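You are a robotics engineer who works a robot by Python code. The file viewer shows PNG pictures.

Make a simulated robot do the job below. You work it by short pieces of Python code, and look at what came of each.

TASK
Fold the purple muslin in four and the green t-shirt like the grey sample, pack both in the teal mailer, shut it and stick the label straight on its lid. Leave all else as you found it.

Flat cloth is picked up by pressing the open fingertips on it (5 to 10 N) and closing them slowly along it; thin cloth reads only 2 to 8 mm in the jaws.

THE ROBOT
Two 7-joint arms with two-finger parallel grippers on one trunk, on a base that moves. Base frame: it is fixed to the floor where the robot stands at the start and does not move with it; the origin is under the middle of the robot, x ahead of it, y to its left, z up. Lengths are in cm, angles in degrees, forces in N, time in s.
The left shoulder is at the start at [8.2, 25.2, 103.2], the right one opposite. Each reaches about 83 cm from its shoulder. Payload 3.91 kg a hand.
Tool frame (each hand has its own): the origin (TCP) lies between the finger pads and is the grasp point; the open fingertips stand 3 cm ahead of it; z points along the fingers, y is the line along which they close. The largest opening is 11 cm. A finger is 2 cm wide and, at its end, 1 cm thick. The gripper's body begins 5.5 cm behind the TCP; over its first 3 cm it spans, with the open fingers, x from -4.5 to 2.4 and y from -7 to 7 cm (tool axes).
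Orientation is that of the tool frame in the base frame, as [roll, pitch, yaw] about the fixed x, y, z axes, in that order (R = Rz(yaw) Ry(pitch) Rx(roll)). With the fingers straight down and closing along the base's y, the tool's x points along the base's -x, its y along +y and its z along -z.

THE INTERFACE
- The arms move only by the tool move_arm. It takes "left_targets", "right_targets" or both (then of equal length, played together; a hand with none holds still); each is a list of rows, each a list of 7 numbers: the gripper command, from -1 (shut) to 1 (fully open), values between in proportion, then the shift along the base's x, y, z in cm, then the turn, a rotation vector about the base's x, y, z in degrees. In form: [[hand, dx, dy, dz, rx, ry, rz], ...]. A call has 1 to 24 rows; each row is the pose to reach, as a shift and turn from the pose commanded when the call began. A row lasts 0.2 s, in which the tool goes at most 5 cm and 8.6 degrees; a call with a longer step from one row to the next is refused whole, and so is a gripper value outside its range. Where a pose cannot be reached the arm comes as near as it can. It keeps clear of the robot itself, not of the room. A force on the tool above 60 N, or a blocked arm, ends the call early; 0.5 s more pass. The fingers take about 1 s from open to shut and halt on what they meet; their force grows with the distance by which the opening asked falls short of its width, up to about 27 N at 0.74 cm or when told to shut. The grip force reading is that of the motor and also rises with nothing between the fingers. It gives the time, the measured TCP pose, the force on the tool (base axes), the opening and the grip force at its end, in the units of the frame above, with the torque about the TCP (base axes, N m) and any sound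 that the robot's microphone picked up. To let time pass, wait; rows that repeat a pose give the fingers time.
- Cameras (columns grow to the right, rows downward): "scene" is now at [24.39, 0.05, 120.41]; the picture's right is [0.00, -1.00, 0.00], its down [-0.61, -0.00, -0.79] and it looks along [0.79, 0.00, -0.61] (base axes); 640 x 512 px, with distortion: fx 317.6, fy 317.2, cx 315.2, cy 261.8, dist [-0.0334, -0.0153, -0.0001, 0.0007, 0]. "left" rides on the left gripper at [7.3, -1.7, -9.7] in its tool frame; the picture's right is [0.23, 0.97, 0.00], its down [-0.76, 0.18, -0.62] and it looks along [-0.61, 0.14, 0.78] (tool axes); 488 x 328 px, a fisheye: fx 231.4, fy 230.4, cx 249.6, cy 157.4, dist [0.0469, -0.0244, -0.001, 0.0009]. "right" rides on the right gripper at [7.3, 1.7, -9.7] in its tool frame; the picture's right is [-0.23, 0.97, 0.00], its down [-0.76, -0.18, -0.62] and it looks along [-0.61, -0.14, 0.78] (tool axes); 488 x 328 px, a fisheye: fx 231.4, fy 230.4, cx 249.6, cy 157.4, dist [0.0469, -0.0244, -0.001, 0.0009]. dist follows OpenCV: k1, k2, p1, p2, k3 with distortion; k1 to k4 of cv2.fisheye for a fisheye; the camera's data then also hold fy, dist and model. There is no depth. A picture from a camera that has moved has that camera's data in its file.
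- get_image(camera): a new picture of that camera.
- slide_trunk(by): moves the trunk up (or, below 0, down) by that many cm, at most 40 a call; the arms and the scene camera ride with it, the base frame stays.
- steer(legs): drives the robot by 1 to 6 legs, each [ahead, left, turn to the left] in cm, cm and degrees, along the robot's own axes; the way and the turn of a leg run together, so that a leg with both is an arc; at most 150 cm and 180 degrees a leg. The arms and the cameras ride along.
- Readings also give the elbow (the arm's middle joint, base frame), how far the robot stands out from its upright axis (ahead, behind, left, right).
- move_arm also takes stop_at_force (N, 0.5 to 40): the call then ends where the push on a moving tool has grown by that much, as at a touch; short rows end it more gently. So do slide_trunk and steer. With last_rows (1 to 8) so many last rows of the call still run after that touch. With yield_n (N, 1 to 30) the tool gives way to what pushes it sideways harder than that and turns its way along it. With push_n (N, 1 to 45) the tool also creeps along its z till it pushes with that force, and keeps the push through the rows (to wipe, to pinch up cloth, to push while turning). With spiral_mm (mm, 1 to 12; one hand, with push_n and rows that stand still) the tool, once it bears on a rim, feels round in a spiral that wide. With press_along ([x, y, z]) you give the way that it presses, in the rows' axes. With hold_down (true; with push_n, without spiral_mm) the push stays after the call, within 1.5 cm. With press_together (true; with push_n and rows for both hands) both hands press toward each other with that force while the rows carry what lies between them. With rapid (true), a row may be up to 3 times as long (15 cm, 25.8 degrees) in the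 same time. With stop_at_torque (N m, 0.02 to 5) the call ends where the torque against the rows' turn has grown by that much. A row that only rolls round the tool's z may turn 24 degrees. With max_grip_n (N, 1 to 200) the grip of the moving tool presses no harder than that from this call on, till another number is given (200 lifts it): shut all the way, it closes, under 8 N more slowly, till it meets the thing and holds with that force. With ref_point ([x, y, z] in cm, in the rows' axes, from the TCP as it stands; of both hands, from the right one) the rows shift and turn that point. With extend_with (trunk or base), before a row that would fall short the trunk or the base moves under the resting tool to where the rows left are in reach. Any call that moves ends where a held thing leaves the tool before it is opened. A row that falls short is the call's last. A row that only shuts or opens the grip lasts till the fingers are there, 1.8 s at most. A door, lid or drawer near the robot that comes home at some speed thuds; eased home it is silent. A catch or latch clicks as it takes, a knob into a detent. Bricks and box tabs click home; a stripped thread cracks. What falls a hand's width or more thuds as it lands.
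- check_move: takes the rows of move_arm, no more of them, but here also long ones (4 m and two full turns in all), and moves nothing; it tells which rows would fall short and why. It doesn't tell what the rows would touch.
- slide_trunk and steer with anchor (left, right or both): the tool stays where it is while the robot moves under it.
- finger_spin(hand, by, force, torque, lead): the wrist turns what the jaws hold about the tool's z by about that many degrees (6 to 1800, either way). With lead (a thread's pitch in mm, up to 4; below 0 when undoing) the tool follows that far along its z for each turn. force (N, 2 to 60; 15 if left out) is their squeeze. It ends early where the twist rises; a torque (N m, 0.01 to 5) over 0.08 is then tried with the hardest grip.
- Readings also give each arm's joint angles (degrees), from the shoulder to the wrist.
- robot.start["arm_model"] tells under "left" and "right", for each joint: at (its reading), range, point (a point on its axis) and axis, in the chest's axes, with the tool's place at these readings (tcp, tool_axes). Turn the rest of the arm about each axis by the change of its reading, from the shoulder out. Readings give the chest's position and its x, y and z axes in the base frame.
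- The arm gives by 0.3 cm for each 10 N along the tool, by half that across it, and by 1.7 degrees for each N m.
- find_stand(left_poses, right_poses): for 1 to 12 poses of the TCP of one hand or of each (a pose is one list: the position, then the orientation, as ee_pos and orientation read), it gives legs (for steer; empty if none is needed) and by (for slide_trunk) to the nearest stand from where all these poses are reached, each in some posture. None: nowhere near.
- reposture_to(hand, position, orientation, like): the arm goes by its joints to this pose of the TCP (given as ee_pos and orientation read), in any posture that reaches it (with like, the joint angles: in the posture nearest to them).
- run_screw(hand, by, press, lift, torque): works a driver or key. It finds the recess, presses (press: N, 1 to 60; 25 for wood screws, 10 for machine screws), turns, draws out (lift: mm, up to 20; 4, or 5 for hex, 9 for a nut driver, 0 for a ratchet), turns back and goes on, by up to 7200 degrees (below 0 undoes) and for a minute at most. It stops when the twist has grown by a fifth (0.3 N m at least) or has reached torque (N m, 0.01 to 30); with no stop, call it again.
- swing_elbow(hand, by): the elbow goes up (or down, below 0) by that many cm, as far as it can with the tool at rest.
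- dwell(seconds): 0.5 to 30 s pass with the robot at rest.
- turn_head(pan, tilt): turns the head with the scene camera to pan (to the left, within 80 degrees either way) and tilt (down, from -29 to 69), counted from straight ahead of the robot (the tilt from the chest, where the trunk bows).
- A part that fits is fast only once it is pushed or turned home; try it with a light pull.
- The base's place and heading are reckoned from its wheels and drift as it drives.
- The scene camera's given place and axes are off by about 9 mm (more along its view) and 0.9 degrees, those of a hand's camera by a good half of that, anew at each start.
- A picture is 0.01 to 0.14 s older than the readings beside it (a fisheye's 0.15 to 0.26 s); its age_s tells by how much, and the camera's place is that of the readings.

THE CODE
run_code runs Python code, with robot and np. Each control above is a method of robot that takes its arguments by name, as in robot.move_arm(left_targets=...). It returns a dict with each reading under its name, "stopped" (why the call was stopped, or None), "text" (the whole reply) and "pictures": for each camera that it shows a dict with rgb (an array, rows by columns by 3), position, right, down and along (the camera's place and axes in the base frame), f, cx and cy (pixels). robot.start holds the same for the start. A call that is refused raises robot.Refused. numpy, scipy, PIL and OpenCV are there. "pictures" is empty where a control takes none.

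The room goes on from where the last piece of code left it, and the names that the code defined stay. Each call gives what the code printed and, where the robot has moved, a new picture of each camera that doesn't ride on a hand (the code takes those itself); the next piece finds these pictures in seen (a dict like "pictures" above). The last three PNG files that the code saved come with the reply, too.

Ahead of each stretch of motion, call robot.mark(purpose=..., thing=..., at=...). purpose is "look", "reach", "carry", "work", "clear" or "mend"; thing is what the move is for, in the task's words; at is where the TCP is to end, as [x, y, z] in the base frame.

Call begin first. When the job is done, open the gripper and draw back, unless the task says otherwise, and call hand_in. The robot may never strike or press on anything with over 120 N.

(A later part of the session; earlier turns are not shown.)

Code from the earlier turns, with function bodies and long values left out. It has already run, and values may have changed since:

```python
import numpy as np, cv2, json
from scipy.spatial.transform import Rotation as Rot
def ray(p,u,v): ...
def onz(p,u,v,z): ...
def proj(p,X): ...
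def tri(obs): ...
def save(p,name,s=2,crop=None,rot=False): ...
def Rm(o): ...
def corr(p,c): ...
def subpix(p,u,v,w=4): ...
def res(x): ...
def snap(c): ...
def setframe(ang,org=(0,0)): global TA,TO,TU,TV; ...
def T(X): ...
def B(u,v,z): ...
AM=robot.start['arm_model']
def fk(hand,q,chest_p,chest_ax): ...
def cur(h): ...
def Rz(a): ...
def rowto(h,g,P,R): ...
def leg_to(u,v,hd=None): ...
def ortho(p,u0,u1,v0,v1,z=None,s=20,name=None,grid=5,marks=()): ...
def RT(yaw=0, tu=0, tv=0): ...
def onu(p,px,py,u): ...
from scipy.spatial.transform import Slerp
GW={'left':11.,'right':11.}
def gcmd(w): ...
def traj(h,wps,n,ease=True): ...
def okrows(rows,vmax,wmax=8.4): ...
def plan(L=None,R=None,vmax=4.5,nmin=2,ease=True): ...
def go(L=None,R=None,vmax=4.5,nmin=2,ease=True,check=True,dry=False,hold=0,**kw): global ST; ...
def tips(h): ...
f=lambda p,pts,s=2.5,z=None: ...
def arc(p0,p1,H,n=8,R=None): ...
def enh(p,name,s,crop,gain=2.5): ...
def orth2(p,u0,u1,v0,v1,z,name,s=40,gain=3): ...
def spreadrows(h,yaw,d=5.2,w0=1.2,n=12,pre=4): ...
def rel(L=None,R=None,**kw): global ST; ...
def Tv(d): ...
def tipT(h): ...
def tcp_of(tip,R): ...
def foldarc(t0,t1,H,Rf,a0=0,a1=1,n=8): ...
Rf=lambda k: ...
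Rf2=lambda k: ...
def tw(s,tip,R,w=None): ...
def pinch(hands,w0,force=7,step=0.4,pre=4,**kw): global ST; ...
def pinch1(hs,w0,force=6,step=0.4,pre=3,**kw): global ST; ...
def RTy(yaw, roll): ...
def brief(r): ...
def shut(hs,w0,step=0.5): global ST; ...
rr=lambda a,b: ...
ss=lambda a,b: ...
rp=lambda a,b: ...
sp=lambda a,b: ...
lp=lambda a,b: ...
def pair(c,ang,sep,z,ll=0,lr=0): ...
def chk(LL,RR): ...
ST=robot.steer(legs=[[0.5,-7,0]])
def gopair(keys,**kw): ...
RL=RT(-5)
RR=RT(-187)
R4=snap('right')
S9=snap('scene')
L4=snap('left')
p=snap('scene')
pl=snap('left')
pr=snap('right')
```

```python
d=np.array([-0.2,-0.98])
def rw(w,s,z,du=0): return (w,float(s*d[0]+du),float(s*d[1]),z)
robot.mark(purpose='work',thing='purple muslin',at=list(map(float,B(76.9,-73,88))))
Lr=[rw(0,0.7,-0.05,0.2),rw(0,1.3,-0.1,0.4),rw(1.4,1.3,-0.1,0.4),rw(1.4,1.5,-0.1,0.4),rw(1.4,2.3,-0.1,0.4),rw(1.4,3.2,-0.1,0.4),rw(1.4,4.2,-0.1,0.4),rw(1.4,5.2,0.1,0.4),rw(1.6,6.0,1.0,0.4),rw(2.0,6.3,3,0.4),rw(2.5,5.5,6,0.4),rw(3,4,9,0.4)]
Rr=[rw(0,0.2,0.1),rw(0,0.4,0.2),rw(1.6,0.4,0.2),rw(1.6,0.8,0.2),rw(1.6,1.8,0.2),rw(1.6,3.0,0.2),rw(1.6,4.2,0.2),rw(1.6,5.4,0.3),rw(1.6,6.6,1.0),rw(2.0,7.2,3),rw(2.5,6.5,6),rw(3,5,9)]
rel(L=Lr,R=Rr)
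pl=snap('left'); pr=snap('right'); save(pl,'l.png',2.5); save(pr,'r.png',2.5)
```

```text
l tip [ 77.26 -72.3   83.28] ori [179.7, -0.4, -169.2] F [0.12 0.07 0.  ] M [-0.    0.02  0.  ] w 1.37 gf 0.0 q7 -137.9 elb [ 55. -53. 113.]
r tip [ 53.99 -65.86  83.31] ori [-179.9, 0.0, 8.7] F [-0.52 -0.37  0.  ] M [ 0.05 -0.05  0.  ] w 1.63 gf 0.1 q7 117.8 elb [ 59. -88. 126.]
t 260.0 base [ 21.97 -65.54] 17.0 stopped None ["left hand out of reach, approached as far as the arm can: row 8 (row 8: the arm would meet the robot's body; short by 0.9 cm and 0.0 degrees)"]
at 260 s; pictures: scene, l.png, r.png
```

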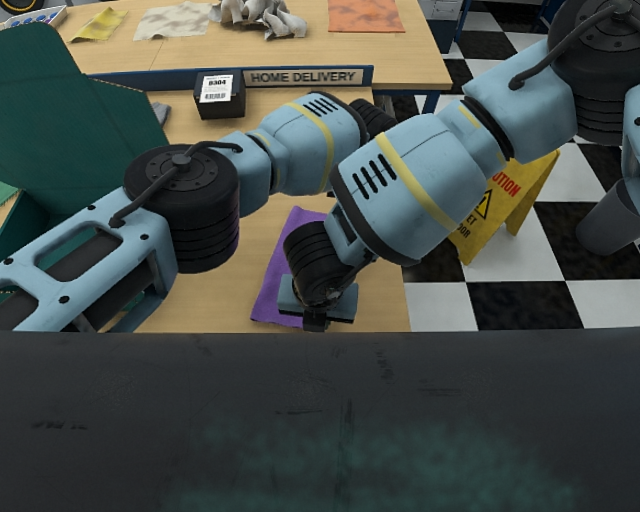

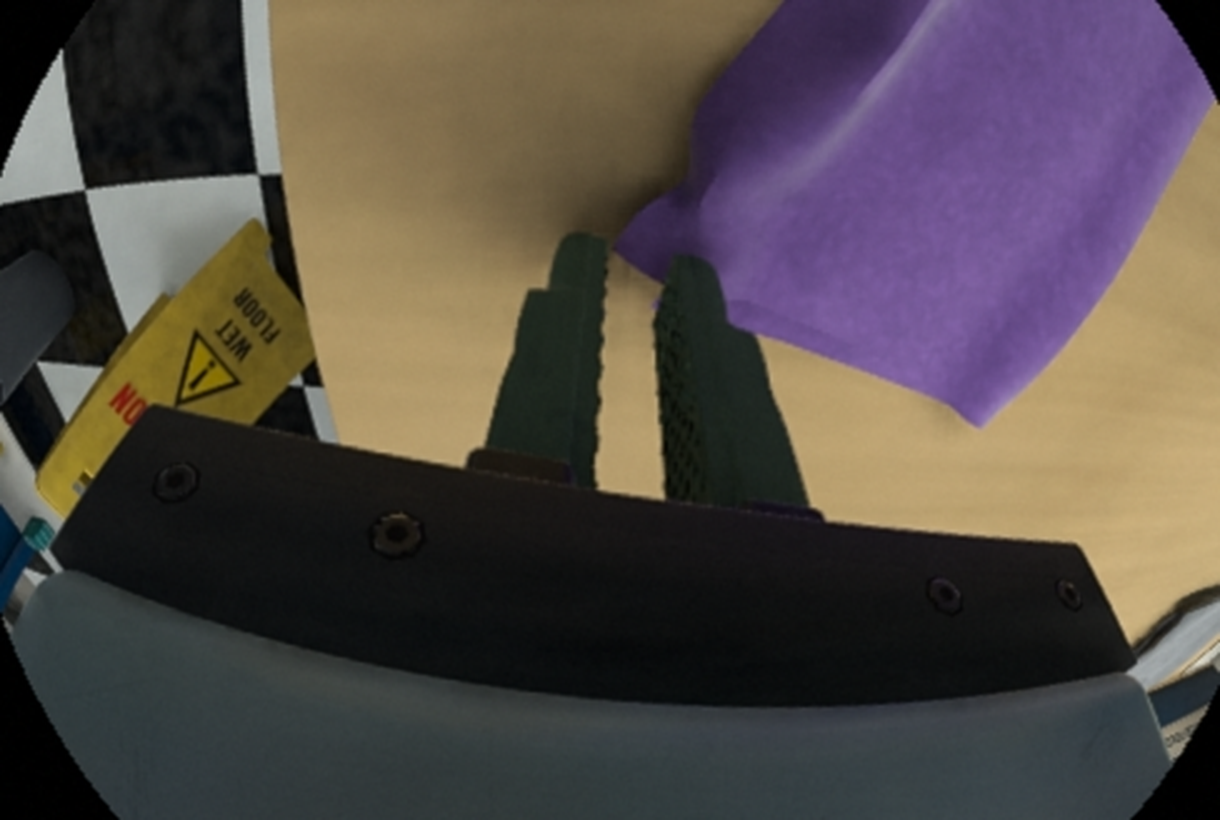

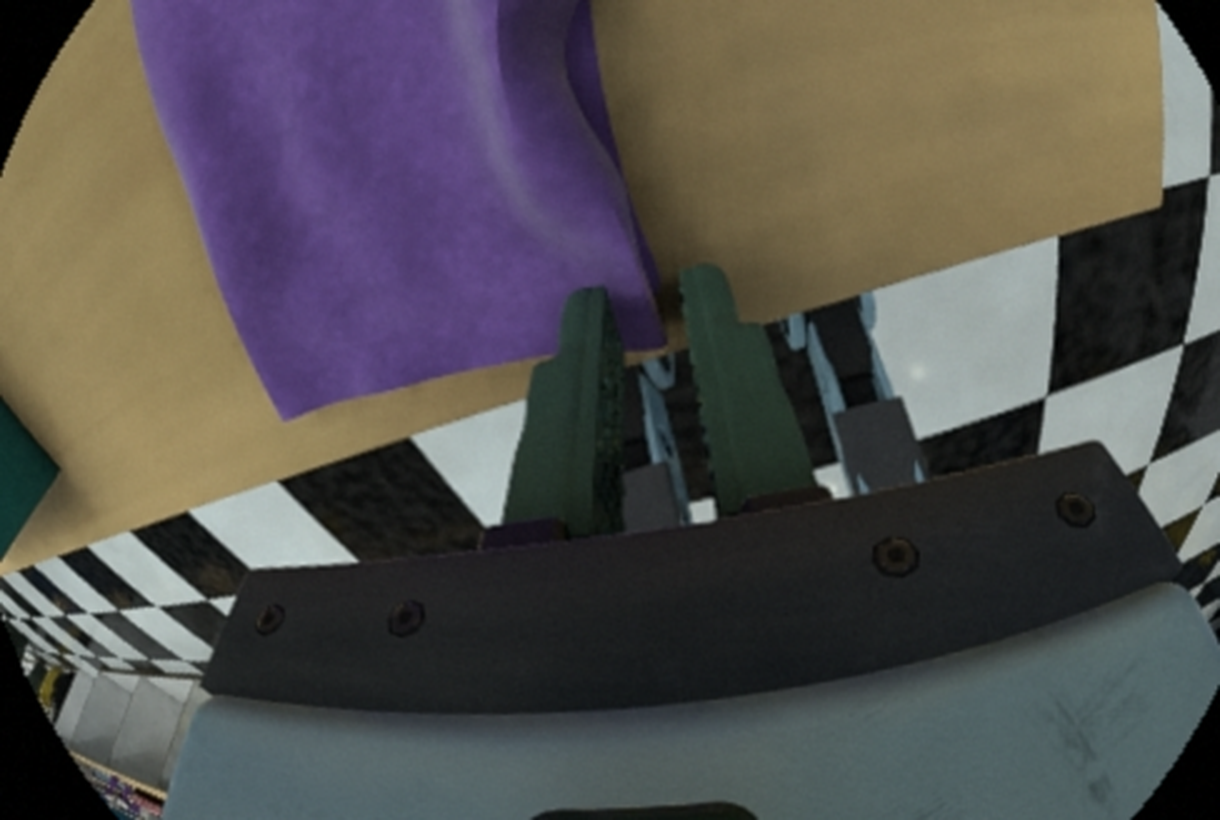

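```python
print('L',f(pl,[(612,245),(980,428),(655,305)]))
print('R',f(pr,[(287,420),(665,345)]),'edge',f(pr,[(5,570),(300,472),(740,322),(1160,205)]))
def ori(R): return list(map(float,Rot.from_matrix(R).as_euler('xyz',degrees=True)))
def P6(tip,R): return [*map(float,B(*tcp_of(tip,R))),*ori(R)]
for tv in (45,35):
    LL=[((55,-56.5,88),RT(90,-26,tv)),((51,-56.5,82.7),RT(90,-26,tv)),((62,-59,95),RT(85,-26,15)),((74,-62,83.5),RT(80,-26,-10))]
    RR=[((55,-65.5,88),RT(-90,26,tv)),((51,-65.5,82.7),RT(-90,26,tv)),((60,-68,95),RT(-95,26,15)),((72,-71,83.5),RT(-100,26,-10))]
    print(tv,chk(LL,RR))
    print(robot.find_stand(left_poses=[P6(*a) for a in LL],right_poses=[P6(*a) for a in RR]))
```

```text
L [array([ 76.9, -72.8,  82. ]), array([ 81.35, -59.27,  82.  ]), array([ 78.44, -71.47,  82.  ])]
R [array([ 53.78, -52.64,  82.  ]), array([ 52.12, -65.67,  82.  ])] edge [array([50.95, -6.34, 82.  ]), array([ 51.51, -51.26,  82.  ]), array([ 52.15, -67.86,  82.  ]), array([ 52.25, -82.51,  82.  ])]
45 left hand would fall short: row 1, 2, 3 (row 1: joint 5 at its end (1 is at the shoulder); short by 4.8 cm and 16.0 degrees; another posture of the arm reaches the last pose; with extend_with the robot looks for a place from which the rows are in reach)
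right hand would fall short: row 1, 2, 3 (row 1: joint 3, 5 at its end (1 is at the shoulder); short by 0.3 cm and 11.0 degrees; the last pose is in reach with the trunk moved by -20.0 cm; with extend_with the robot looks for a place from which the rows are in reach)
{'stopped': None, 'text': 'legs: None\nby: None', 'legs': None, 'by': None, 'pictures': {}}
35 left hand would fall short: row 1, 2 (row 1: joint 5 at its end (1 is at the shoulder); short by 0.7 cm and 2.0 degrees; another posture of the arm reaches the last pose; with extend_with the robot looks for a place from which the rows are in reach)
right hand would fall short: row 1, 2, 3 (row 1: joint 5 at its end (1 is at the shoulder); short by 0.2 cm and 8.0 degrees; the last pose is in reach with the trunk moved by -20.0 cm; with extend_with the robot looks for a place from which the rows are in reach)
{'stopped': None, 'text': 'legs: None\nby: None', 'legs': None, 'by': None, 'pictures': {}}
at 260 s; pictures: scene
```

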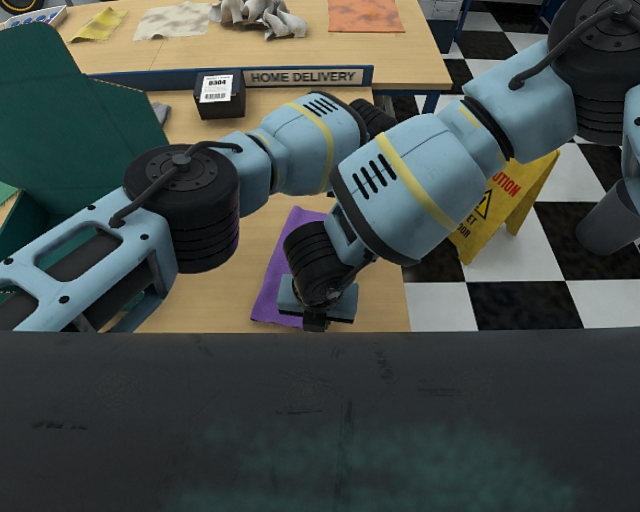

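```python
from scipy.optimize import least_squares
def _rod(ax,a):
    K=np.array([[0,-ax[2],ax[1]],[ax[2],0,-ax[0]],[-ax[1],ax[0],0]]); return np.eye(3)+np.sin(a)*K+(1-np.cos(a))*K@K
_AMc={h:dict(p=np.array(AM[h]['point'],float),a=np.array([np.array(x)/np.linalg.norm(x) for x in AM[h]['axis']]),at=np.array(AM[h]['at'],float),tcp=np.array(AM[h]['tcp'],float),ta=np.array(AM[h]['tool_axes'],float).T,rg=np.array(AM[h]['range'],float)) for h in('left','right')}
def fkj(h,q):
    m=_AMc[h]; Rr=np.eye(3); t=np.zeros(3); pts=[];axs=[]
    for i in range(7):
        pts.append(Rr@m['p'][i]+t); axs.append(Rr@m['a'][i])
        Ri=_rod(m['a'][i],np.radians(q[i]-m['at'][i])); t=Rr@(m['p'][i]-Ri@m['p'][i])+t; Rr=Rr@Ri
    P=Rr@m['tcp']+t; pts=np.array(pts);axs=np.array(axs)
    J=np.vstack([np.cross(axs,P-pts).T,axs.T*20])
    return P,Rr@m['ta'],pts,J
def chest(du=0,dv=0,dz=0,dh=0):
    cp=np.array(ST['chest position']); C=np.array(ST['chest axes']).T
    x,y,hd=ST['robot x, y, heading']; b=np.array([x,y,0])
    Z=Rz(dh); return b+Z@(cp-b)+du*TU+dv*TV+np.array([0,0,dz]),Z@C
def ik(h,tip,R,q0,ch,it=40,mid=0.0):
    cp,C=ch; Pt=C.T@(B(*tcp_of(tip,R))-cp); Rt=C.T@R; q=np.array(q0,float); rg=_AMc[h]['rg']+np.array([2,-2])
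    for _ in range(it):
        P,Rr,pts,J=fkj(h,q); e=np.r_[Pt-P,20*Rot.from_matrix(Rt@Rr.T).as_rotvec()]
        if np.linalg.norm(e)<0.02 and _>3: break
        free=np.ones(7,bool)
        for k in range(3):
            Jf=J*free; dq=np.degrees(Jf.T@np.linalg.solve(Jf@Jf.T+1.0*np.eye(6),e))
            hit=((q<=rg[:,0]+1e-6)&(dq<0))|((q>=rg[:,1]-1e-6)&(dq>0))
            if not (hit&free).any(): break
            free&=~hit
        s=min(1,20/max(np.abs(dq).max(),1e-9)); q=np.clip(q+s*dq,rg[:,0],rg[:,1])
    P,Rr,pts,J=fkj(h,q); e=np.r_[Pt-P,20*Rot.from_matrix(Rt@Rr.T).as_rotvec()]
    return q,float(np.linalg.norm(e)),T(C@pts[3]+cp)
def ikpath(h,poses,ch,q0=None,show=True,n=6):
    q=np.array(ST[h+'_joint angles'] if q0 is None else q0,float); cp,C=ch
    P,Rr,_,_=fkj(h,q); Rp=C@Rr; tp=T(C@P+cp+3*Rp[:,2]); worst=0
    for tip,R in poses:
        sl=Slerp([0,1],Rot.from_matrix([Rp,R]))
        for k in range(1,n+1):
            q,e,el=ik(h,tp+(np.array(tip)-tp)*k/n,sl(k/n).as_matrix(),q,ch,it=15 if k<n else 40)
        tp=np.array(tip,float);Rp=R; worst=max(worst,e)
        if show: print(' ',h[0],np.round(tip,0),q.round(0),'err %.1f'%e,'elb',el.round(0))
    return q,worst
def iksols(h,tip,R,ch,n=30,seed=0):
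    rng=np.random.default_rng(seed); rg=_AMc[h]['rg']; out=[]
    for _ in range(n):
        q,e,el=ik(h,tip,R,rng.uniform(rg[:,0],rg[:,1])*0.8+0.1*rg.sum(1),ch,it=60)
        if e<0.1: out.append((q,el))
    out.sort(key=lambda a:a[1][2]); return out
for du,dz in((0,0),(-8,-10),(-10,-20)):
  for tv in (35,):
    print(du,dz,tv); ch=chest(du,0,dz)
    LL=[((55,-56.5,88),RT(90,-26,tv)),((51,-56.5,82.7),RT(90,-26,tv)),((62,-59,95),RT(85,-26,15)),((74,-62,83.5),RT(80,-26,-10))]
    RR=[((55,-65.5,88),RT(-90,26,tv)),((51,-65.5,82.7),RT(-90,26,tv)),((60,-68,95),RT(-95,26,15)),((72,-71,83.5),RT(-100,26,-10))]
    ikpath('left',LL,ch); ikpath('right',RR,ch)
```

```text
0 0 35
  l [ 55. -56.  88.] [  17.   33.  -39.  142. -162.   76.  -44.] err 0.4 elb [ 27. -24.  93.]
  l [ 51. -56.  83.] [ -17.   -8.  -10.  139. -162.   74. -100.] err 0.9 elb [  9. -46.  93.]
  l [ 62 -59  95] [  41.   13.  -28.  127. -138.  109.  -46.] err 0.0 elb [ 41. -34.  93.]
  l [ 74. -62.  84.] [  59.    2.  -30.   66. -131.   99.  -67.] err 0.0 elb [ 49. -40.  99.]
  r [ 55. -66.  88.] [ 128.  -10. -145.  136. -162.   64.   83.] err 1.9 elb [ 57. -83. 131.]
  r [ 51. -66.  83.] [ 114.  -11. -145.  133. -162.   75.   78.] err 2.7 elb [ 58. -82. 123.]
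  r [ 60 -68  95] [ 144.   13. -145.  130. -144.   19.   64.] err 0.0 elb [ 54. -96. 139.]
  r [ 72. -71.  84.] [ 106.   22. -123.   78.  -51.   45.  -43.] err 0.0 elb [  58. -100.  119.]
-8 -10 35
  l [ 55. -56.  88.] [  93.   50.  -91.  139. -140.   62.   -1.] err 0.0 elb [ 40. -16. 106.]
  l [ 51. -56.  83.] [  83.   50.  -96.  142. -155.   63.    3.] err 0.0 elb [ 38. -16. 102.]
  l [ 62 -59  95] [108.  39. -86. 112. -93.  64. -26.] err 0.0 elb [ 44. -21. 112.]
  l [ 74. -62.  84.] [ 97.   7. -86.  41. -71.  80. -69.] err 0.0 elb [ 50. -39. 106.]
  r [ 55. -66.  88.] [ 145.    6. -143.  134. -161.   40.   74.] err 0.0 elb [ 46. -91. 130.]
  r [ 51. -66.  83.] [ 125.   13. -136.  137. -162.   58.   60.] err 0.0 elb [ 50. -95. 120.]
  r [ 60 -68  95] [ 150.   21. -137.  116.  -67.   23.  -14.] err 0.0 elb [  43. -100.  132.]
  r [ 72. -71.  84.] [ 113.   16. -120.   59.  -40.   62.  -51.] err 0.0 elb [ 51. -97. 113.]
-10 -20 35
  l [ 55. -56.  88.] [ 109.   49.  -86.  136. -118.   64.   -6.] err 0.0 elb [ 38. -16. 102.]
  l [ 51. -56.  83.] [ 100.   50.  -88.  142. -129.   65.   -1.] err 0.9 elb [ 38. -16.  99.]
  l [ 62 -59  95] [116.  35. -79. 103. -83.  74. -30.] err 0.0 elb [ 43. -23. 106.]
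  l [ 74. -62.  84.] [106.   1. -82.  29. -70.  90. -71.] err 0.0 elb [ 48. -42. 102.]
  r [ 55. -66.  88.] [ 158.   15. -136.  132. -132.   29.   48.] err 0.0 elb [ 39. -97. 126.]
  r [ 51. -66.  83.] [ 147.   15. -132.  139. -145.   44.   56.] err 0.0 elb [ 43. -97. 121.]
  r [ 60 -68  95] [ 153.   27. -125.  108.  -54.   41.  -25.] err 0.0 elb [  39. -103.  123.]
  r [ 72. -71.  84.] [ 121.   14. -120.   53.  -35.   73.  -51.] err 0.0 elb [ 49. -95. 108.]
at 260 s; pictures: none, as the robot has not moved
```

```python
for du,dv,dz,tv,ln in((-7,3,0,30,26),(-7,3,-8,30,26),(-7,3,-8,35,32),(0,0,0,20,26),(0,0,-8,20,26)):
    print(du,dv,dz,tv,ln); ch=chest(du,dv,dz)
    LL=[((54,-56.5,87),RT(90,-ln,tv)),((51.3,-56.5,82.7),RT(90,-ln,tv)),((61,-59,95),RT(85,-ln,15)),((73,-62,83.5),RT(80,-ln,-5)),((76,-62,83.5),RT(80,-ln,0))]
    RR=[((54,-65.5,87),RT(-90,ln,tv)),((51.3,-65.5,82.7),RT(-90,ln,tv)),((60,-68,95),RT(-95,ln,15)),((71,-71,83.5),RT(-100,ln,-5))]
    ikpath('left',LL,ch); ikpath('right',RR,ch)
```

```text
-7 3 0 30 26
  l [ 54. -56.  87.] [  78.   43.  -96.  130. -153.   59.    1.] err 0.0 elb [ 41. -16. 108.]
  l [ 51. -56.  83.] [  64.   43.  -91.  129. -162.   59.   -2.] err 0.0 elb [ 37. -17. 104.]
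  l [ 61 -59  95] [  89.   35.  -82.  113. -112.   65.  -21.] err 0.0 elb [ 46. -20. 113.]
  l [ 73. -62.  84.] [ 85.   6. -80.  45. -86.  69. -68.] err 0.0 elb [ 49. -36. 110.]
  l [ 76. -62.  84.] [ 86.   2. -80.  37. -86.  66. -74.] err 0.0 elb [ 49. -38. 110.]
  r [ 54. -66.  87.] [ 109.   28. -129.  129. -162.   52.   39.] err 0.0 elb [  50. -101.  121.]
  r [ 51. -66.  83.] [  50.   38.  -75.  128. -162.   67.  -12.] err 0.4 elb [  35. -105.   98.]
  r [ 60 -68  95] [  70.   37.  -60.  119. -119.   79.  -17.] err 0.0 elb [  43. -105.  106.]
  r [ 71. -71.  84.] [  73.   22.  -60.   66. -101.   78.  -44.] err 0.0 elb [ 47. -97. 105.]
-7 3 -8 30 26
  l [ 54. -56.  87.] [  90.   43.  -93.  137. -141.   64.    3.] err 0.0 elb [ 43. -16. 106.]
  l [ 51. -56.  83.] [  83.   43.  -97.  138. -152.   64.    6.] err 0.0 elb [ 41. -16. 103.]
  l [ 61 -59  95] [105.  35. -87. 115. -99.  64. -19.] err 0.0 elb [ 47. -20. 113.]
  l [ 73. -62.  84.] [ 95.  11. -86.  55. -78.  71. -60.] err 0.0 elb [ 51. -33. 107.]
  l [ 76. -62.  84.] [ 95.   8. -86.  49. -79.  68. -65.] err 0.0 elb [ 51. -35. 107.]
  r [ 54. -66.  87.] [ 139.   14. -144.  136. -162.   41.   67.] err 0.0 elb [ 48. -93. 129.]
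  r [ 51. -66.  83.] [ 121.   22. -136.  137. -162.   54.   52.] err 0.0 elb [ 51. -98. 119.]
  r [ 60 -68  95] [ 150.   25. -141.  121.  -74.   20.  -11.] err 0.0 elb [ 44. -99. 133.]
  r [ 71. -71.  84.] [ 115.   24. -123.   73.  -46.   52.  -49.] err 0.0 elb [ 51. -98. 116.]
-7 3 -8 35 32
  l [ 54. -56.  87.] [  83.   48.  -90.  138. -149.   57.   -1.] err 0.0 elb [ 40. -14. 103.]
  l [ 51. -56.  83.] [  75.   48.  -93.  139. -160.   57.    1.] err 0.0 elb [ 38. -14. 100.]
  l [ 61 -59  95] [102.  38. -85. 115. -98.  59. -23.] err 0.0 elb [ 46. -18. 111.]
  l [ 73. -62.  84.] [ 93.  13. -84.  57. -75.  68. -63.] err 0.0 elb [ 50. -32. 106.]
  l [ 76. -62.  84.] [ 93.  10. -84.  51. -76.  66. -68.] err 0.0 elb [ 50. -34. 106.]
  r [ 54. -66.  87.] [ 118.   34. -127.  138. -162.   50.   38.] err 0.0 elb [  48. -104.  117.]
  r [ 51. -66.  83.] [  70.   44.  -88.  138. -162.   64.    2.] err 0.0 elb [  41. -108.   98.]
  r [ 60 -68  95] [  94.   45.  -75.  121. -101.   65.  -12.] err 0.0 elb [  45. -108.  108.]
  r [ 71. -71.  84.] [ 87.  30. -77.  74. -79.  71. -41.] err 0.0 elb [  48. -101.  104.]
0 0 0 20 26
  l [ 54. -56.  87.] [  80.   50.  -99.  139. -146.   59.    3.] err 0.0 elb [ 45. -16. 110.]
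  l [ 51. -56.  83.] [  72.   49. -102.  138. -157.   58.    6.] err 0.0 elb [ 44. -17. 107.]
  l [ 61 -59  95] [  96.   43.  -93.  129. -116.   60.  -10.] err 0.0 elb [ 50. -19. 116.]
  l [ 73. -62.  84.] [ 88.  22. -93.  76. -83.  59. -53.] err 0.0 elb [ 55. -30. 111.]
  l [ 76. -62.  84.] [ 89.  21. -92.  72. -85.  57. -56.] err 0.0 elb [ 55. -31. 111.]
  r [ 54. -66.  87.] [ 129.   -1. -145.  133. -162.   42.   79.] err 1.0 elb [ 58. -88. 132.]
  r [ 51. -66.  83.] [ 119.   -2. -145.  131. -162.   50.   77.] err 1.6 elb [ 59. -87. 126.]
  r [ 60 -68  95] [ 144.   13. -145.  130. -144.   19.   64.] err 0.0 elb [ 54. -96. 139.]
  r [ 71. -71.  84.] [ 109.   24. -126.   86.  -58.   37.  -37.] err 0.0 elb [  58. -101.  121.]
0 0 -8 20 26
  l [ 54. -56.  87.] [  90.   50.  -91.  142. -125.   64.   -0.] err 1.8 elb [ 47. -16. 106.]
  l [ 51. -56.  83.] [  67.   49.  -80.  142. -136.   70.   -7.] err 2.3 elb [ 43. -17.  99.]
  l [ 61 -59  95] [  85.   40.  -65.  131. -107.   81.  -14.] err 0.0 elb [ 50. -20. 105.]
  l [ 73. -62.  84.] [ 82.  23. -70.  82. -95.  78. -47.] err 0.0 elb [ 54. -29. 101.]
  l [ 76. -62.  84.] [ 83.  21. -70.  79. -97.  75. -50.] err 0.0 elb [ 55. -30. 102.]
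  r [ 54. -66.  87.] [ 142.    5. -139.  141. -155.   37.   77.] err 0.0 elb [ 55. -91. 131.]
  r [ 51. -66.  83.] [ 132.    3. -140.  141. -161.   48.   79.] err 0.0 elb [ 58. -90. 125.]
  r [ 60 -68  95] [ 160.   12. -145.  132. -108.   10.   37.] err 0.0 elb [ 48. -96. 138.]
  r [ 71. -71.  84.] [ 120.   26. -127.   92.  -53.   41.  -35.] err 0.0 elb [  57. -102.  119.]
at 260 s; pictures: none, as the robot has not moved
```

```python
def hsph(h,w=3):
    s=[]
    for sg in(-1,1):
        for z in(2.4,1,-1,-3,-4.5):
            for x in(-0.5,0.5): s.append((x,sg*(w/2+0.6+(0.4 if z<0 else 0)),z,0.6 if z>0 else 1.0))
    for y in(-5.5,-3,0,3,5.5):
        for x in(-3,-1,0.9):
            for z in(-7,-9): s.append((x,y,z,1.7))
    for z in(-12,-15): s.append((0,0,z,4.3))
    s.append((0,0,-19,5.5))
    cy=-1.7 if h=='left' else 1.7
    s+= [(7.6,cy,-10.5,2.6),(5,cy,-11,2.2)]
    return np.array(s,float)
def rowposes(h,rows):
    p0,R0=cur(h); return [(p0+np.array(r[1:4]),Rot.from_rotvec(np.radians(r[4:])).as_matrix()@R0,(r[0]+1)*5.5) for r in rows]
def wsph(h,P,R,w):
    s=hsph(h,w); X=P+s[:,:3]@R.T
    return np.stack([(X-TO)@TU,(X-TO)@TV,X[:,2]],1),s[:,3]
OBS={}
def clearance(L=None,R=None,vmax=4.5,nmin=2,ease=True,obs=None):
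    a,w,n=plan(L,R,vmax,nmin,ease); ps={}
    for h in('left','right'):
        ps[h]=rowposes(h,a[h+'_targets']) if h+'_targets' in a else [(*cur(h),GW[h])]*n
    hh=[];ob={}
    for i in range(n):
        (A,ra),(Bb,rb)=wsph('left',*ps['left'][i]),wsph('right',*ps['right'][i])
        hh.append((np.linalg.norm(A[:,None]-Bb[None],axis=2)-ra[:,None]-rb[None]).min())
        for k,(lo,hi) in (OBS if obs is None else obs).items():
            for h,X,r in(('l',A,ra),('r',Bb,rb)):
                d=(np.linalg.norm(np.maximum(np.maximum(np.array(lo)-X,X-np.array(hi)),0),axis=1)-r).min()
                if d<ob.get((k,h),(99,0))[0]: ob[(k,h)]=(round(float(d),1),i)
    print('n',n,'hand-hand',np.round(hh,0),{k:v for k,v in ob.items() if v[0]<6})
OBS={'box':((56.2,-33.7,82),(79,-4.2,90.6)),'lid':((78,-39.5,90),(80.5,2.6,121))}
L=[tw(0.2,(77,-71,87),RT(0,-3,0),2),tw(0.6,(73,-61,95),RT(45,-18,12)),tw(1,(66,-58.5,99),RT(90,-26,28),7)]
R=[tw(0.2,(54,-66.5,87),RT(-182,3,0),2),tw(0.6,(57,-69,95),RT(-140,18,10)),tw(1,(65,-69.5,99),RT(-90,26,28),7)]
clearance(L,R); go(L,R,dry=True)
```

```text
n 25 hand-hand [4. 4. 4. 4. 4. 3. 3. 3. 3. 2. 2. 2. 2. 3. 3. 3. 3. 3. 3. 3. 4. 4. 4. 4. 4.] {}
CHECK n= 25 every row is in reach
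at 260 s; pictures: scene
```

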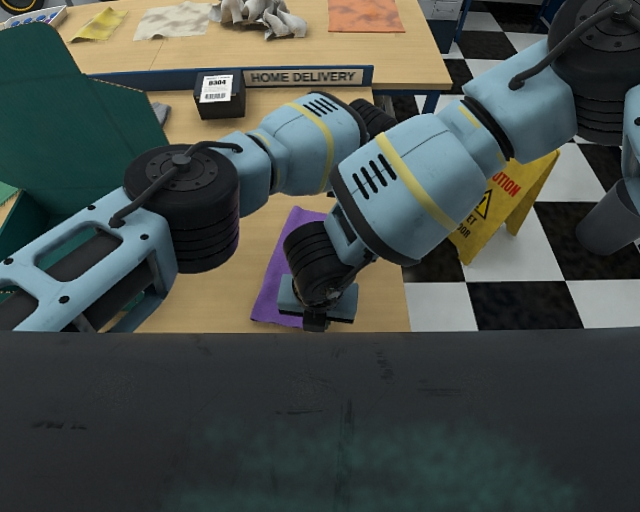

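```python
L=[tw(0.2,(77,-70.5,87),RT(0,-4,0),2),tw(0.6,(74,-60,95),RT(45,-19,12)),tw(1,(66,-58.5,99),RT(90,-26,28),7)]
R=[tw(0.2,(54,-66.8,87),RT(-182,4,0),2),tw(0.6,(57,-70,95),RT(-140,19,10)),tw(1,(65,-70,99),RT(-90,26,28),7)]
clearance(L,R)
robot.mark(purpose='reach',thing='purple muslin',at=list(map(float,B(57,-56,96))))
if go(L,R):
    ST=robot.steer(legs=[[-9,2.5,0]]); brief(ST)
    ST=robot.slide_trunk(by=-6); brief(ST)
p=snap('scene'); ortho(p,46,86,-82,-42,s=22,name='o.png')
pl=snap('left'); pr=snap('right'); save(pl,'l.png',2); save(pr,'r.png',2)
```

```text
n 25 hand-hand [4. 4. 4. 4. 3. 3. 3. 3. 3. 3. 3. 4. 5. 6. 5. 5. 5. 5. 5. 4. 4. 4. 4. 4. 5.] {}
rows 25
l tip [ 66.01 -58.49  99.02] ori [-149.2, -22.7, -87.4] F [ 0.36 -0.2   0.6 ] M [ 0.06  0.06 -0.02] w 6.85 gf 0.1 q7 -5.9 elb [ 50. -19. 118.]
r tip [ 65.14 -70.02  98.99] ori [149.5, -22.6, 118.3] F [ 0.43 -1.06  0.4 ] M [0.08 0.07 0.08] w 6.85 gf 0.0 q7 24.3 elb [  54. -106.  132.]
t 266.2 base [ 21.97 -65.54] 17.0 stopped None []
l tip [ 57.04 -56.19  98.99] ori [-149.3, -22.6, -87.4] F [ 0.39 -0.11  0.2 ] M [ 0.03  0.04 -0.03] w 6.85 gf 0.0 q7 -5.9 elb [ 41. -16. 118.]
r tip [ 56.19 -67.77  98.96] ori [149.6, -22.6, 118.3] F [ 0.36 -0.93  0.4 ] M [0.08 0.06 0.06] w 6.85 gf 0.1 q7 24.4 elb [  45. -104.  132.]
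t 267.9 base [ 12.75 -63.46] 17.1 stopped None []
l tip [ 56.96 -56.23  93.14] ori [-149.2, -22.6, -87.6] F [0.22 0.04 0.1 ] M [ 0.01  0.04 -0.03] w 6.85 gf 0.0 q7 -15.8 elb [ 41. -18. 101.]
r tip [ 56.15 -67.77  93.06] ori [149.4, -22.4, 118.5] F [ 0.95 -0.68  1.  ] M [0.01 0.15 0.08] w 6.85 gf 0.1 q7 -2.7 elb [  45. -108.  106.]
t 269.2 base [ 12.73 -63.45] 17.1 stopped None []
at 269 s; pictures: scene, o.png, l.png, r.png
```

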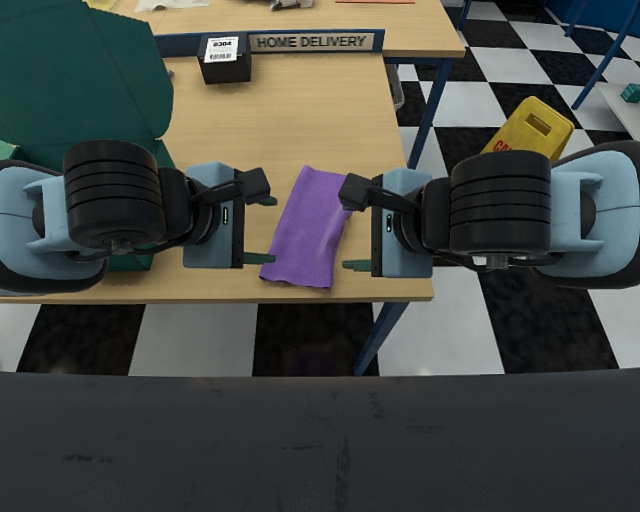

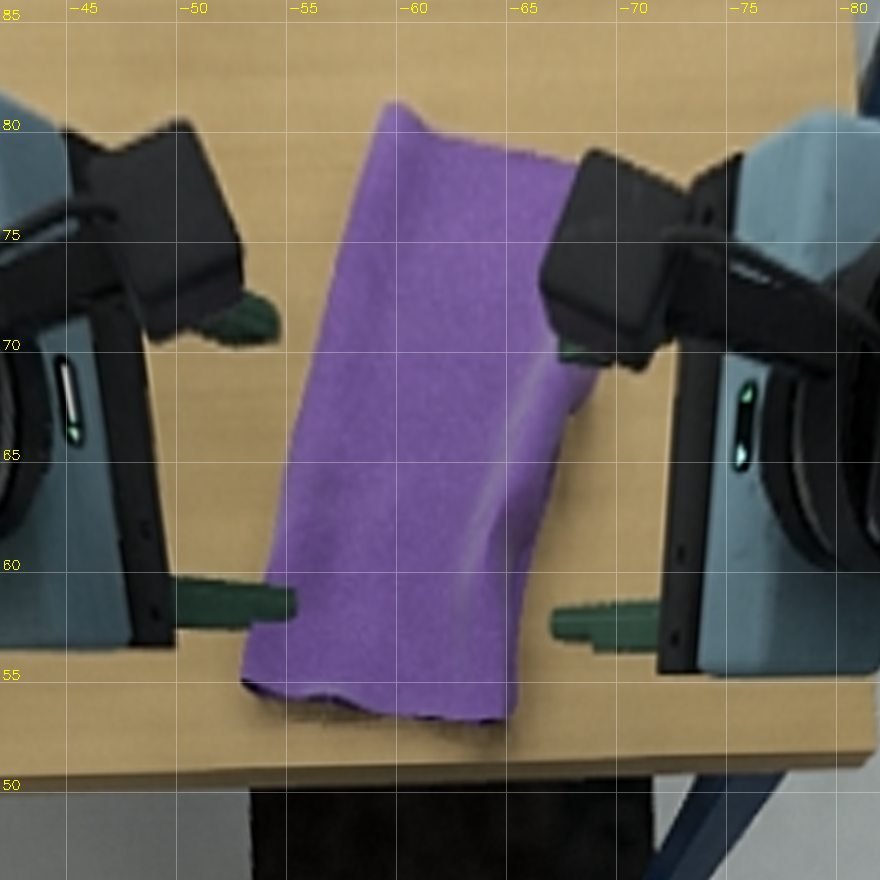

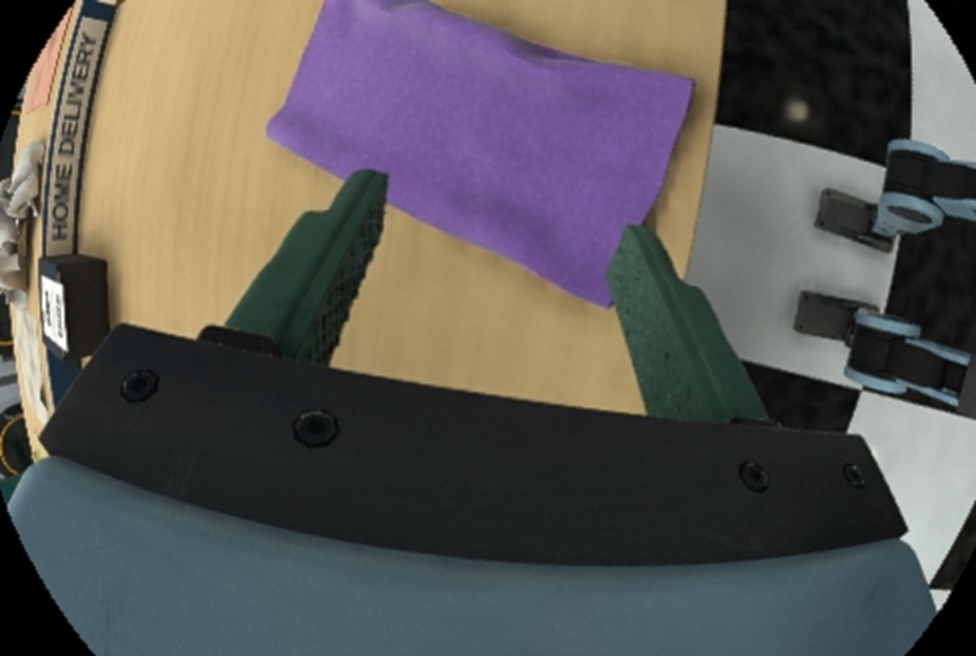

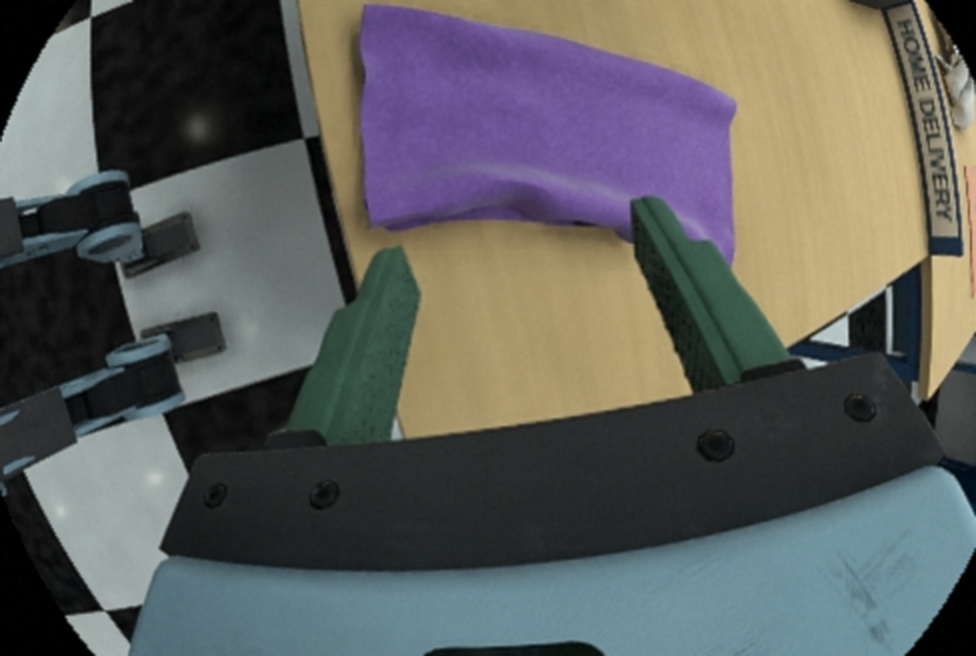

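```python
save(p,'s.png',8,(245,150,375,310))
ortho(pl,46,86,-78,-46,s=24,name='ol.png',z=82.5); ortho(pr,46,86,-78,-46,s=24,name='or.png',z=82.5)
px=lambda a,b,s=2:((a-s/2)/s,(b-s/2)/s)
print('edge L',f(pl,[(725,10),(715,125),(688,275)],2)); print('edge R',f(pr,[(300,5),(325,150),(355,290)],2))
X,e=tri([(pl,*px(693,80)),(pr,*px(371,228))]); print('open near',T(X),e)
X,e=tri([(pl,*px(611,308)),(pr,*px(364,6))]); print('fold near',T(X),e)
X,e=tri([(pl,*px(267,131)),(pr,*px(737,103))]); print('fold far',T(X),e)
```

```text
edge L [array([ 51.61, -69.86,  82.  ]), array([ 51.32, -63.26,  82.  ]), array([ 51.11, -55.61,  82.  ])]
edge R [array([ 51.66, -52.75,  82.  ]), array([ 51.74, -61.28,  82.  ]), array([ 51.66, -68.63,  82.  ])]
open near [ 53.03 -65.67  81.49] [0.24, 0.24]
fold near [ 54.88 -52.99  81.4 ] [0.33, 0.33]
fold far [ 84.08 -60.3   80.45] [0.26, 0.26]
at 269 s; pictures: s.png, ol.png, or.png
```

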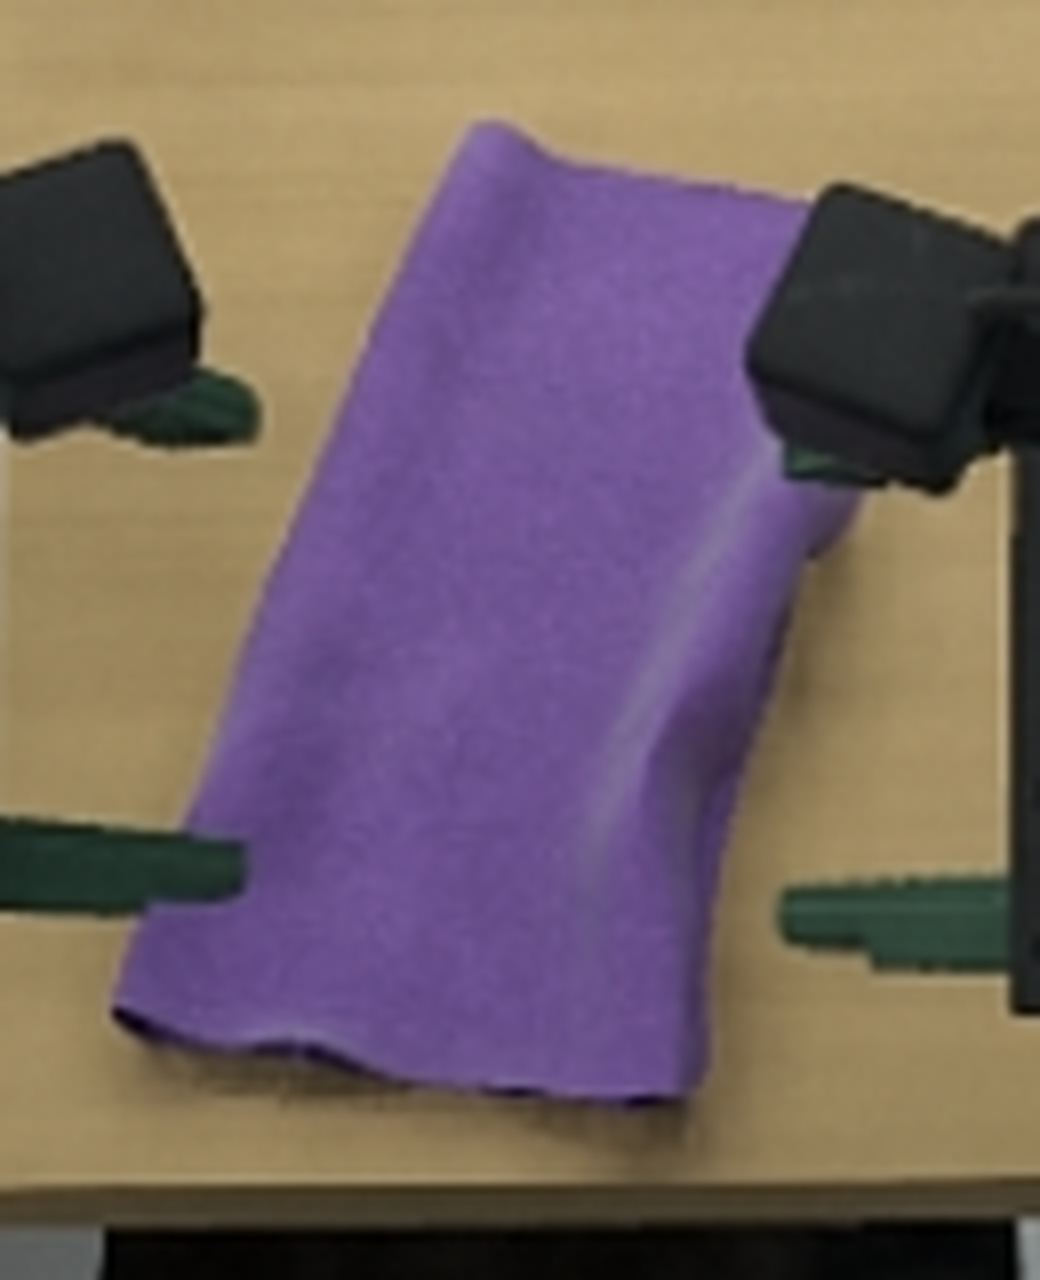

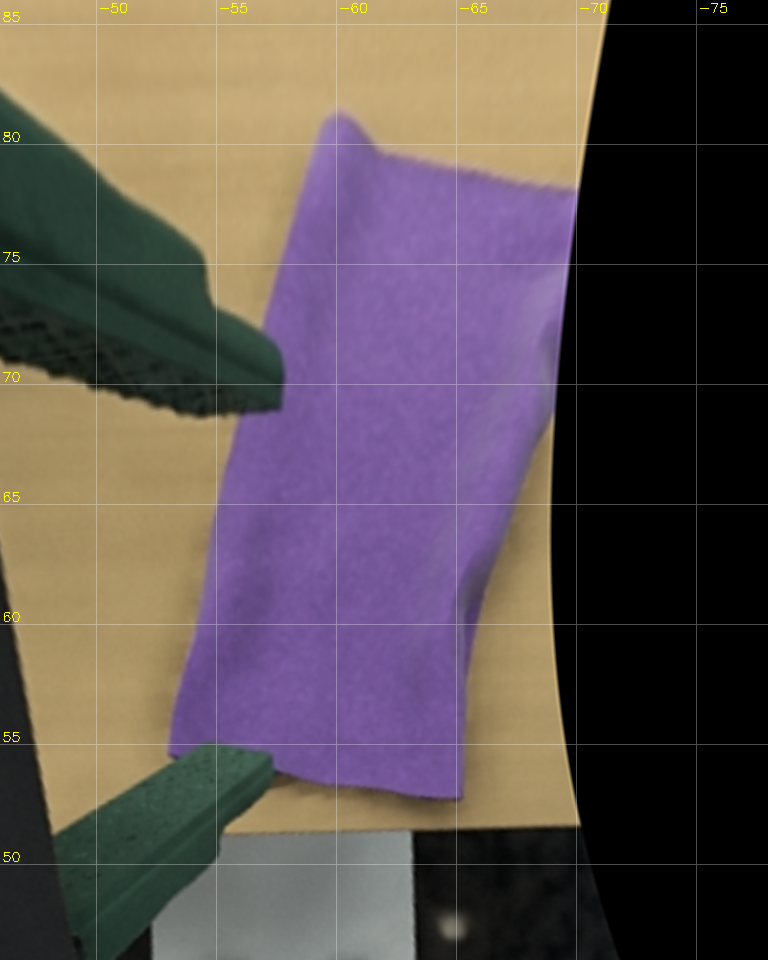

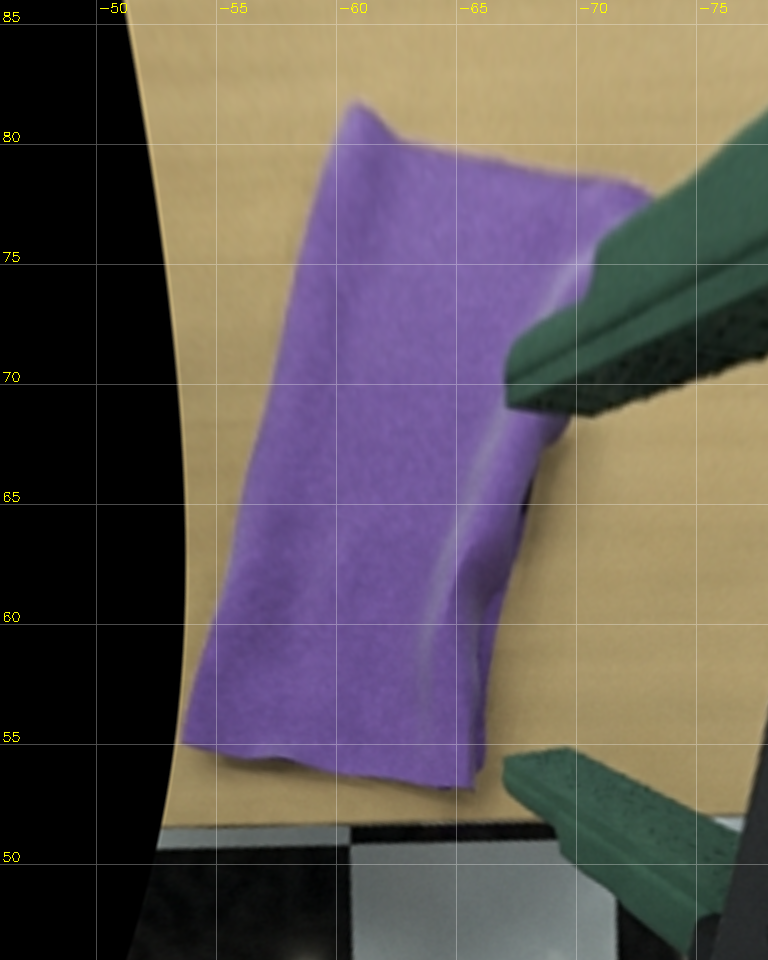

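```python
def cdir(tv): return np.array([np.cos(np.radians(tv)),0,np.sin(np.radians(tv))])
def upper(p,w,tv): return np.array(p,float)-w/2*cdir(tv)
def lower(p,w,tv): return np.array(p,float)+w/2*cdir(tv)
RL=RT(90,-28,30); RR_=RT(-90,28,30)
wl,wr=8.4,7.2
tl=upper((57.2,-55.6,84.3),wl,30); tr=upper((56.6,-63.8,84.0),wr,30)
L=[tw(0.55,tl+[-0.3,0,4],RL,wl),tw(1,tl,RL,wl)]; R=[tw(0.55,tr+[-0.3,-0.6,4],RR_,wr),tw(1,tr,RR_,wr)]
clearance(L,R,obs={'table':((51.2,-81,79),(125,81,82))})
print(chk([(upper((51.7,-55.6,83),wl,30),RL)],[(upper((52.2,-63.8,82.8),wr,30),RR_)]))
robot.mark(purpose='reach',thing='purple muslin',at=list(map(float,B(*tcp_of(tl,RL)))))
go(L,R,vmax=3)
pl=snap('left'); pr=snap('right'); save(pl,'l.png',2); save(pr,'r.png',2)
```

```text
n 5 hand-hand [4. 3. 3. 2. 2.] {('table', 'l'): (1.3, 4), ('table', 'r'): (0.9, 4)}
every row is in reach
rows 7
l tip [ 53.57 -55.49  82.06] ori [-147.1, -23.9, -89.0] F [ 0.14 -0.25  0.4 ] M [ 0.05  0.04 -0.01] w 8.44 gf 0.1 q7 -17.1 elb [ 35. -16.  96.]
r tip [ 53.48 -63.77  82.07] ori [146.9, -24.0, 120.5] F [ 0.58 -0.89  0.8 ] M [0.03 0.12 0.09] w 7.18 gf 0.1 q7 1.3 elb [  43. -105.   98.]
t 271.0 base [ 12.73 -63.45] 17.1 stopped None []
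at 271 s; pictures: scene, l.png, r.png
```

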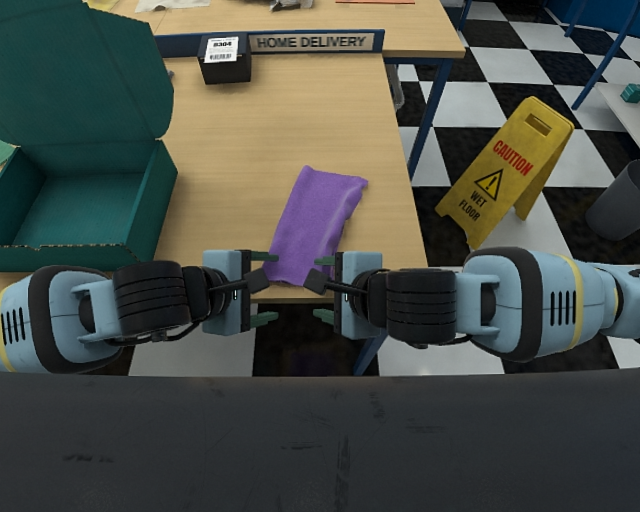

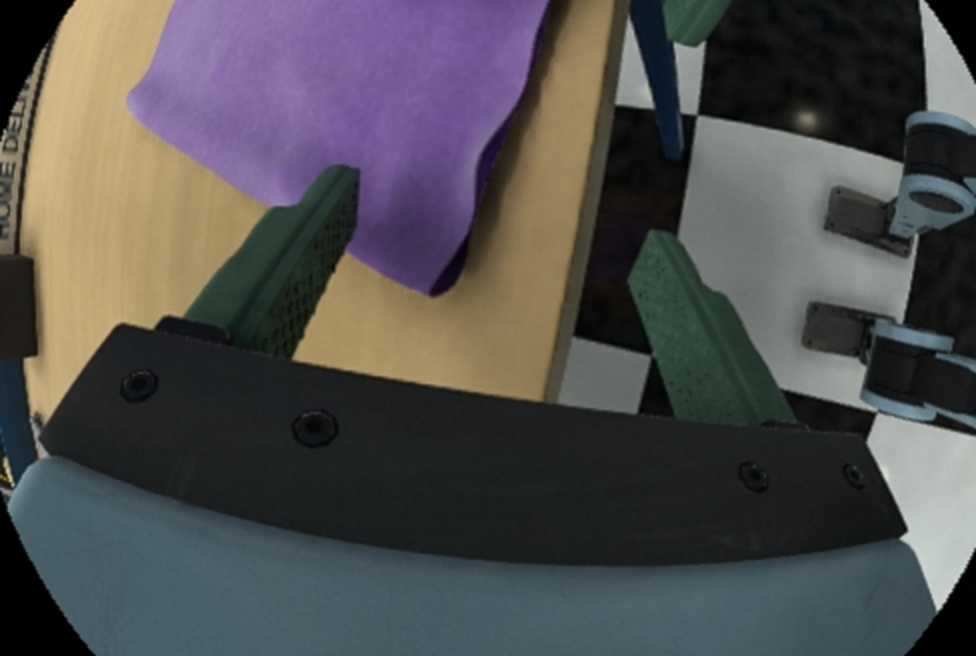

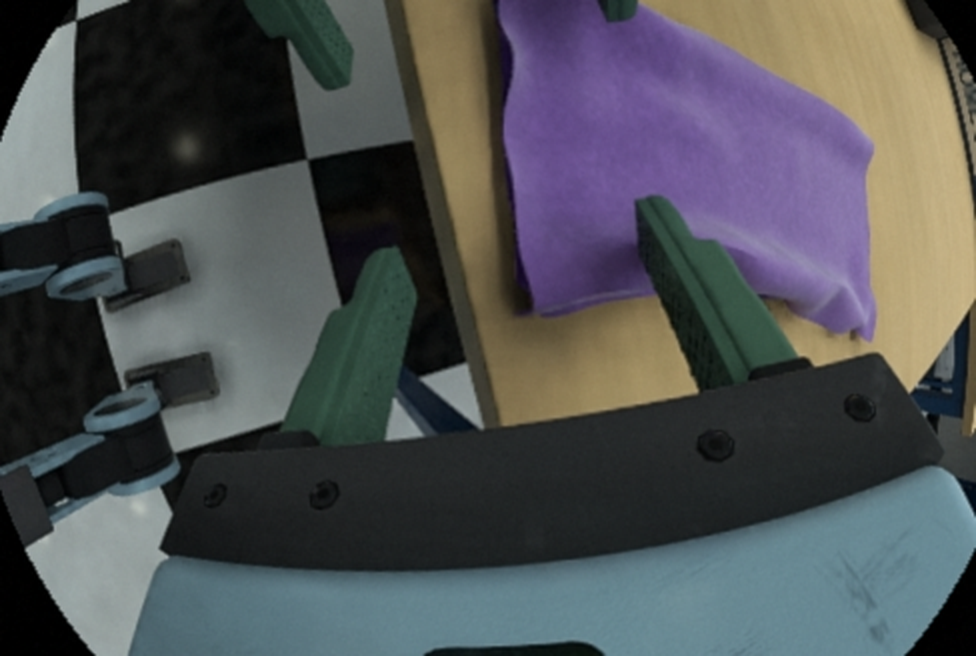

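```python
robot.mark(purpose='work',thing='purple muslin',at=list(map(float,B(*tcp_of(upper((51.9,-55.3,83),wl,30),RL)))))
ks=[0,0,0,0,0.06,0.18,0.33,0.5,0.67,0.82,0.94,1]
rel(L=[(wl,-5.4*k,0.4*k,0) for k in ks],R=[(wr,-4.6*k,0.4*k,0) for k in ks],push_n=4,press_along=[0,0,-1])
pl=snap('left'); pr=snap('right'); save(pl,'l.png',2); save(pr,'r.png',2)
p=snap('scene'); save(p,'s.png',6,(235,150,385,340))
```

```text
l tip [ 48.28 -55.19  80.5 ] ori [-146.7, -23.9, -89.2] F [ 2.21 -0.62  2.1 ] M [ 0.09  0.13 -0.07] w 8.51 gf 1.7 q7 -13.7 elb [ 32. -15.  94.]
r tip [ 48.83 -63.41  81.18] ori [146.9, -24.1, 120.5] F [ 0.61 -0.79  0.8 ] M [0.03 0.12 0.08] w 7.18 gf 0.0 q7 4.7 elb [  42. -104.   96.]
t 273.7 base [ 12.73 -63.45] 17.1 stopped None []
at 274 s; pictures: scene, l.png, r.png, s.png
```

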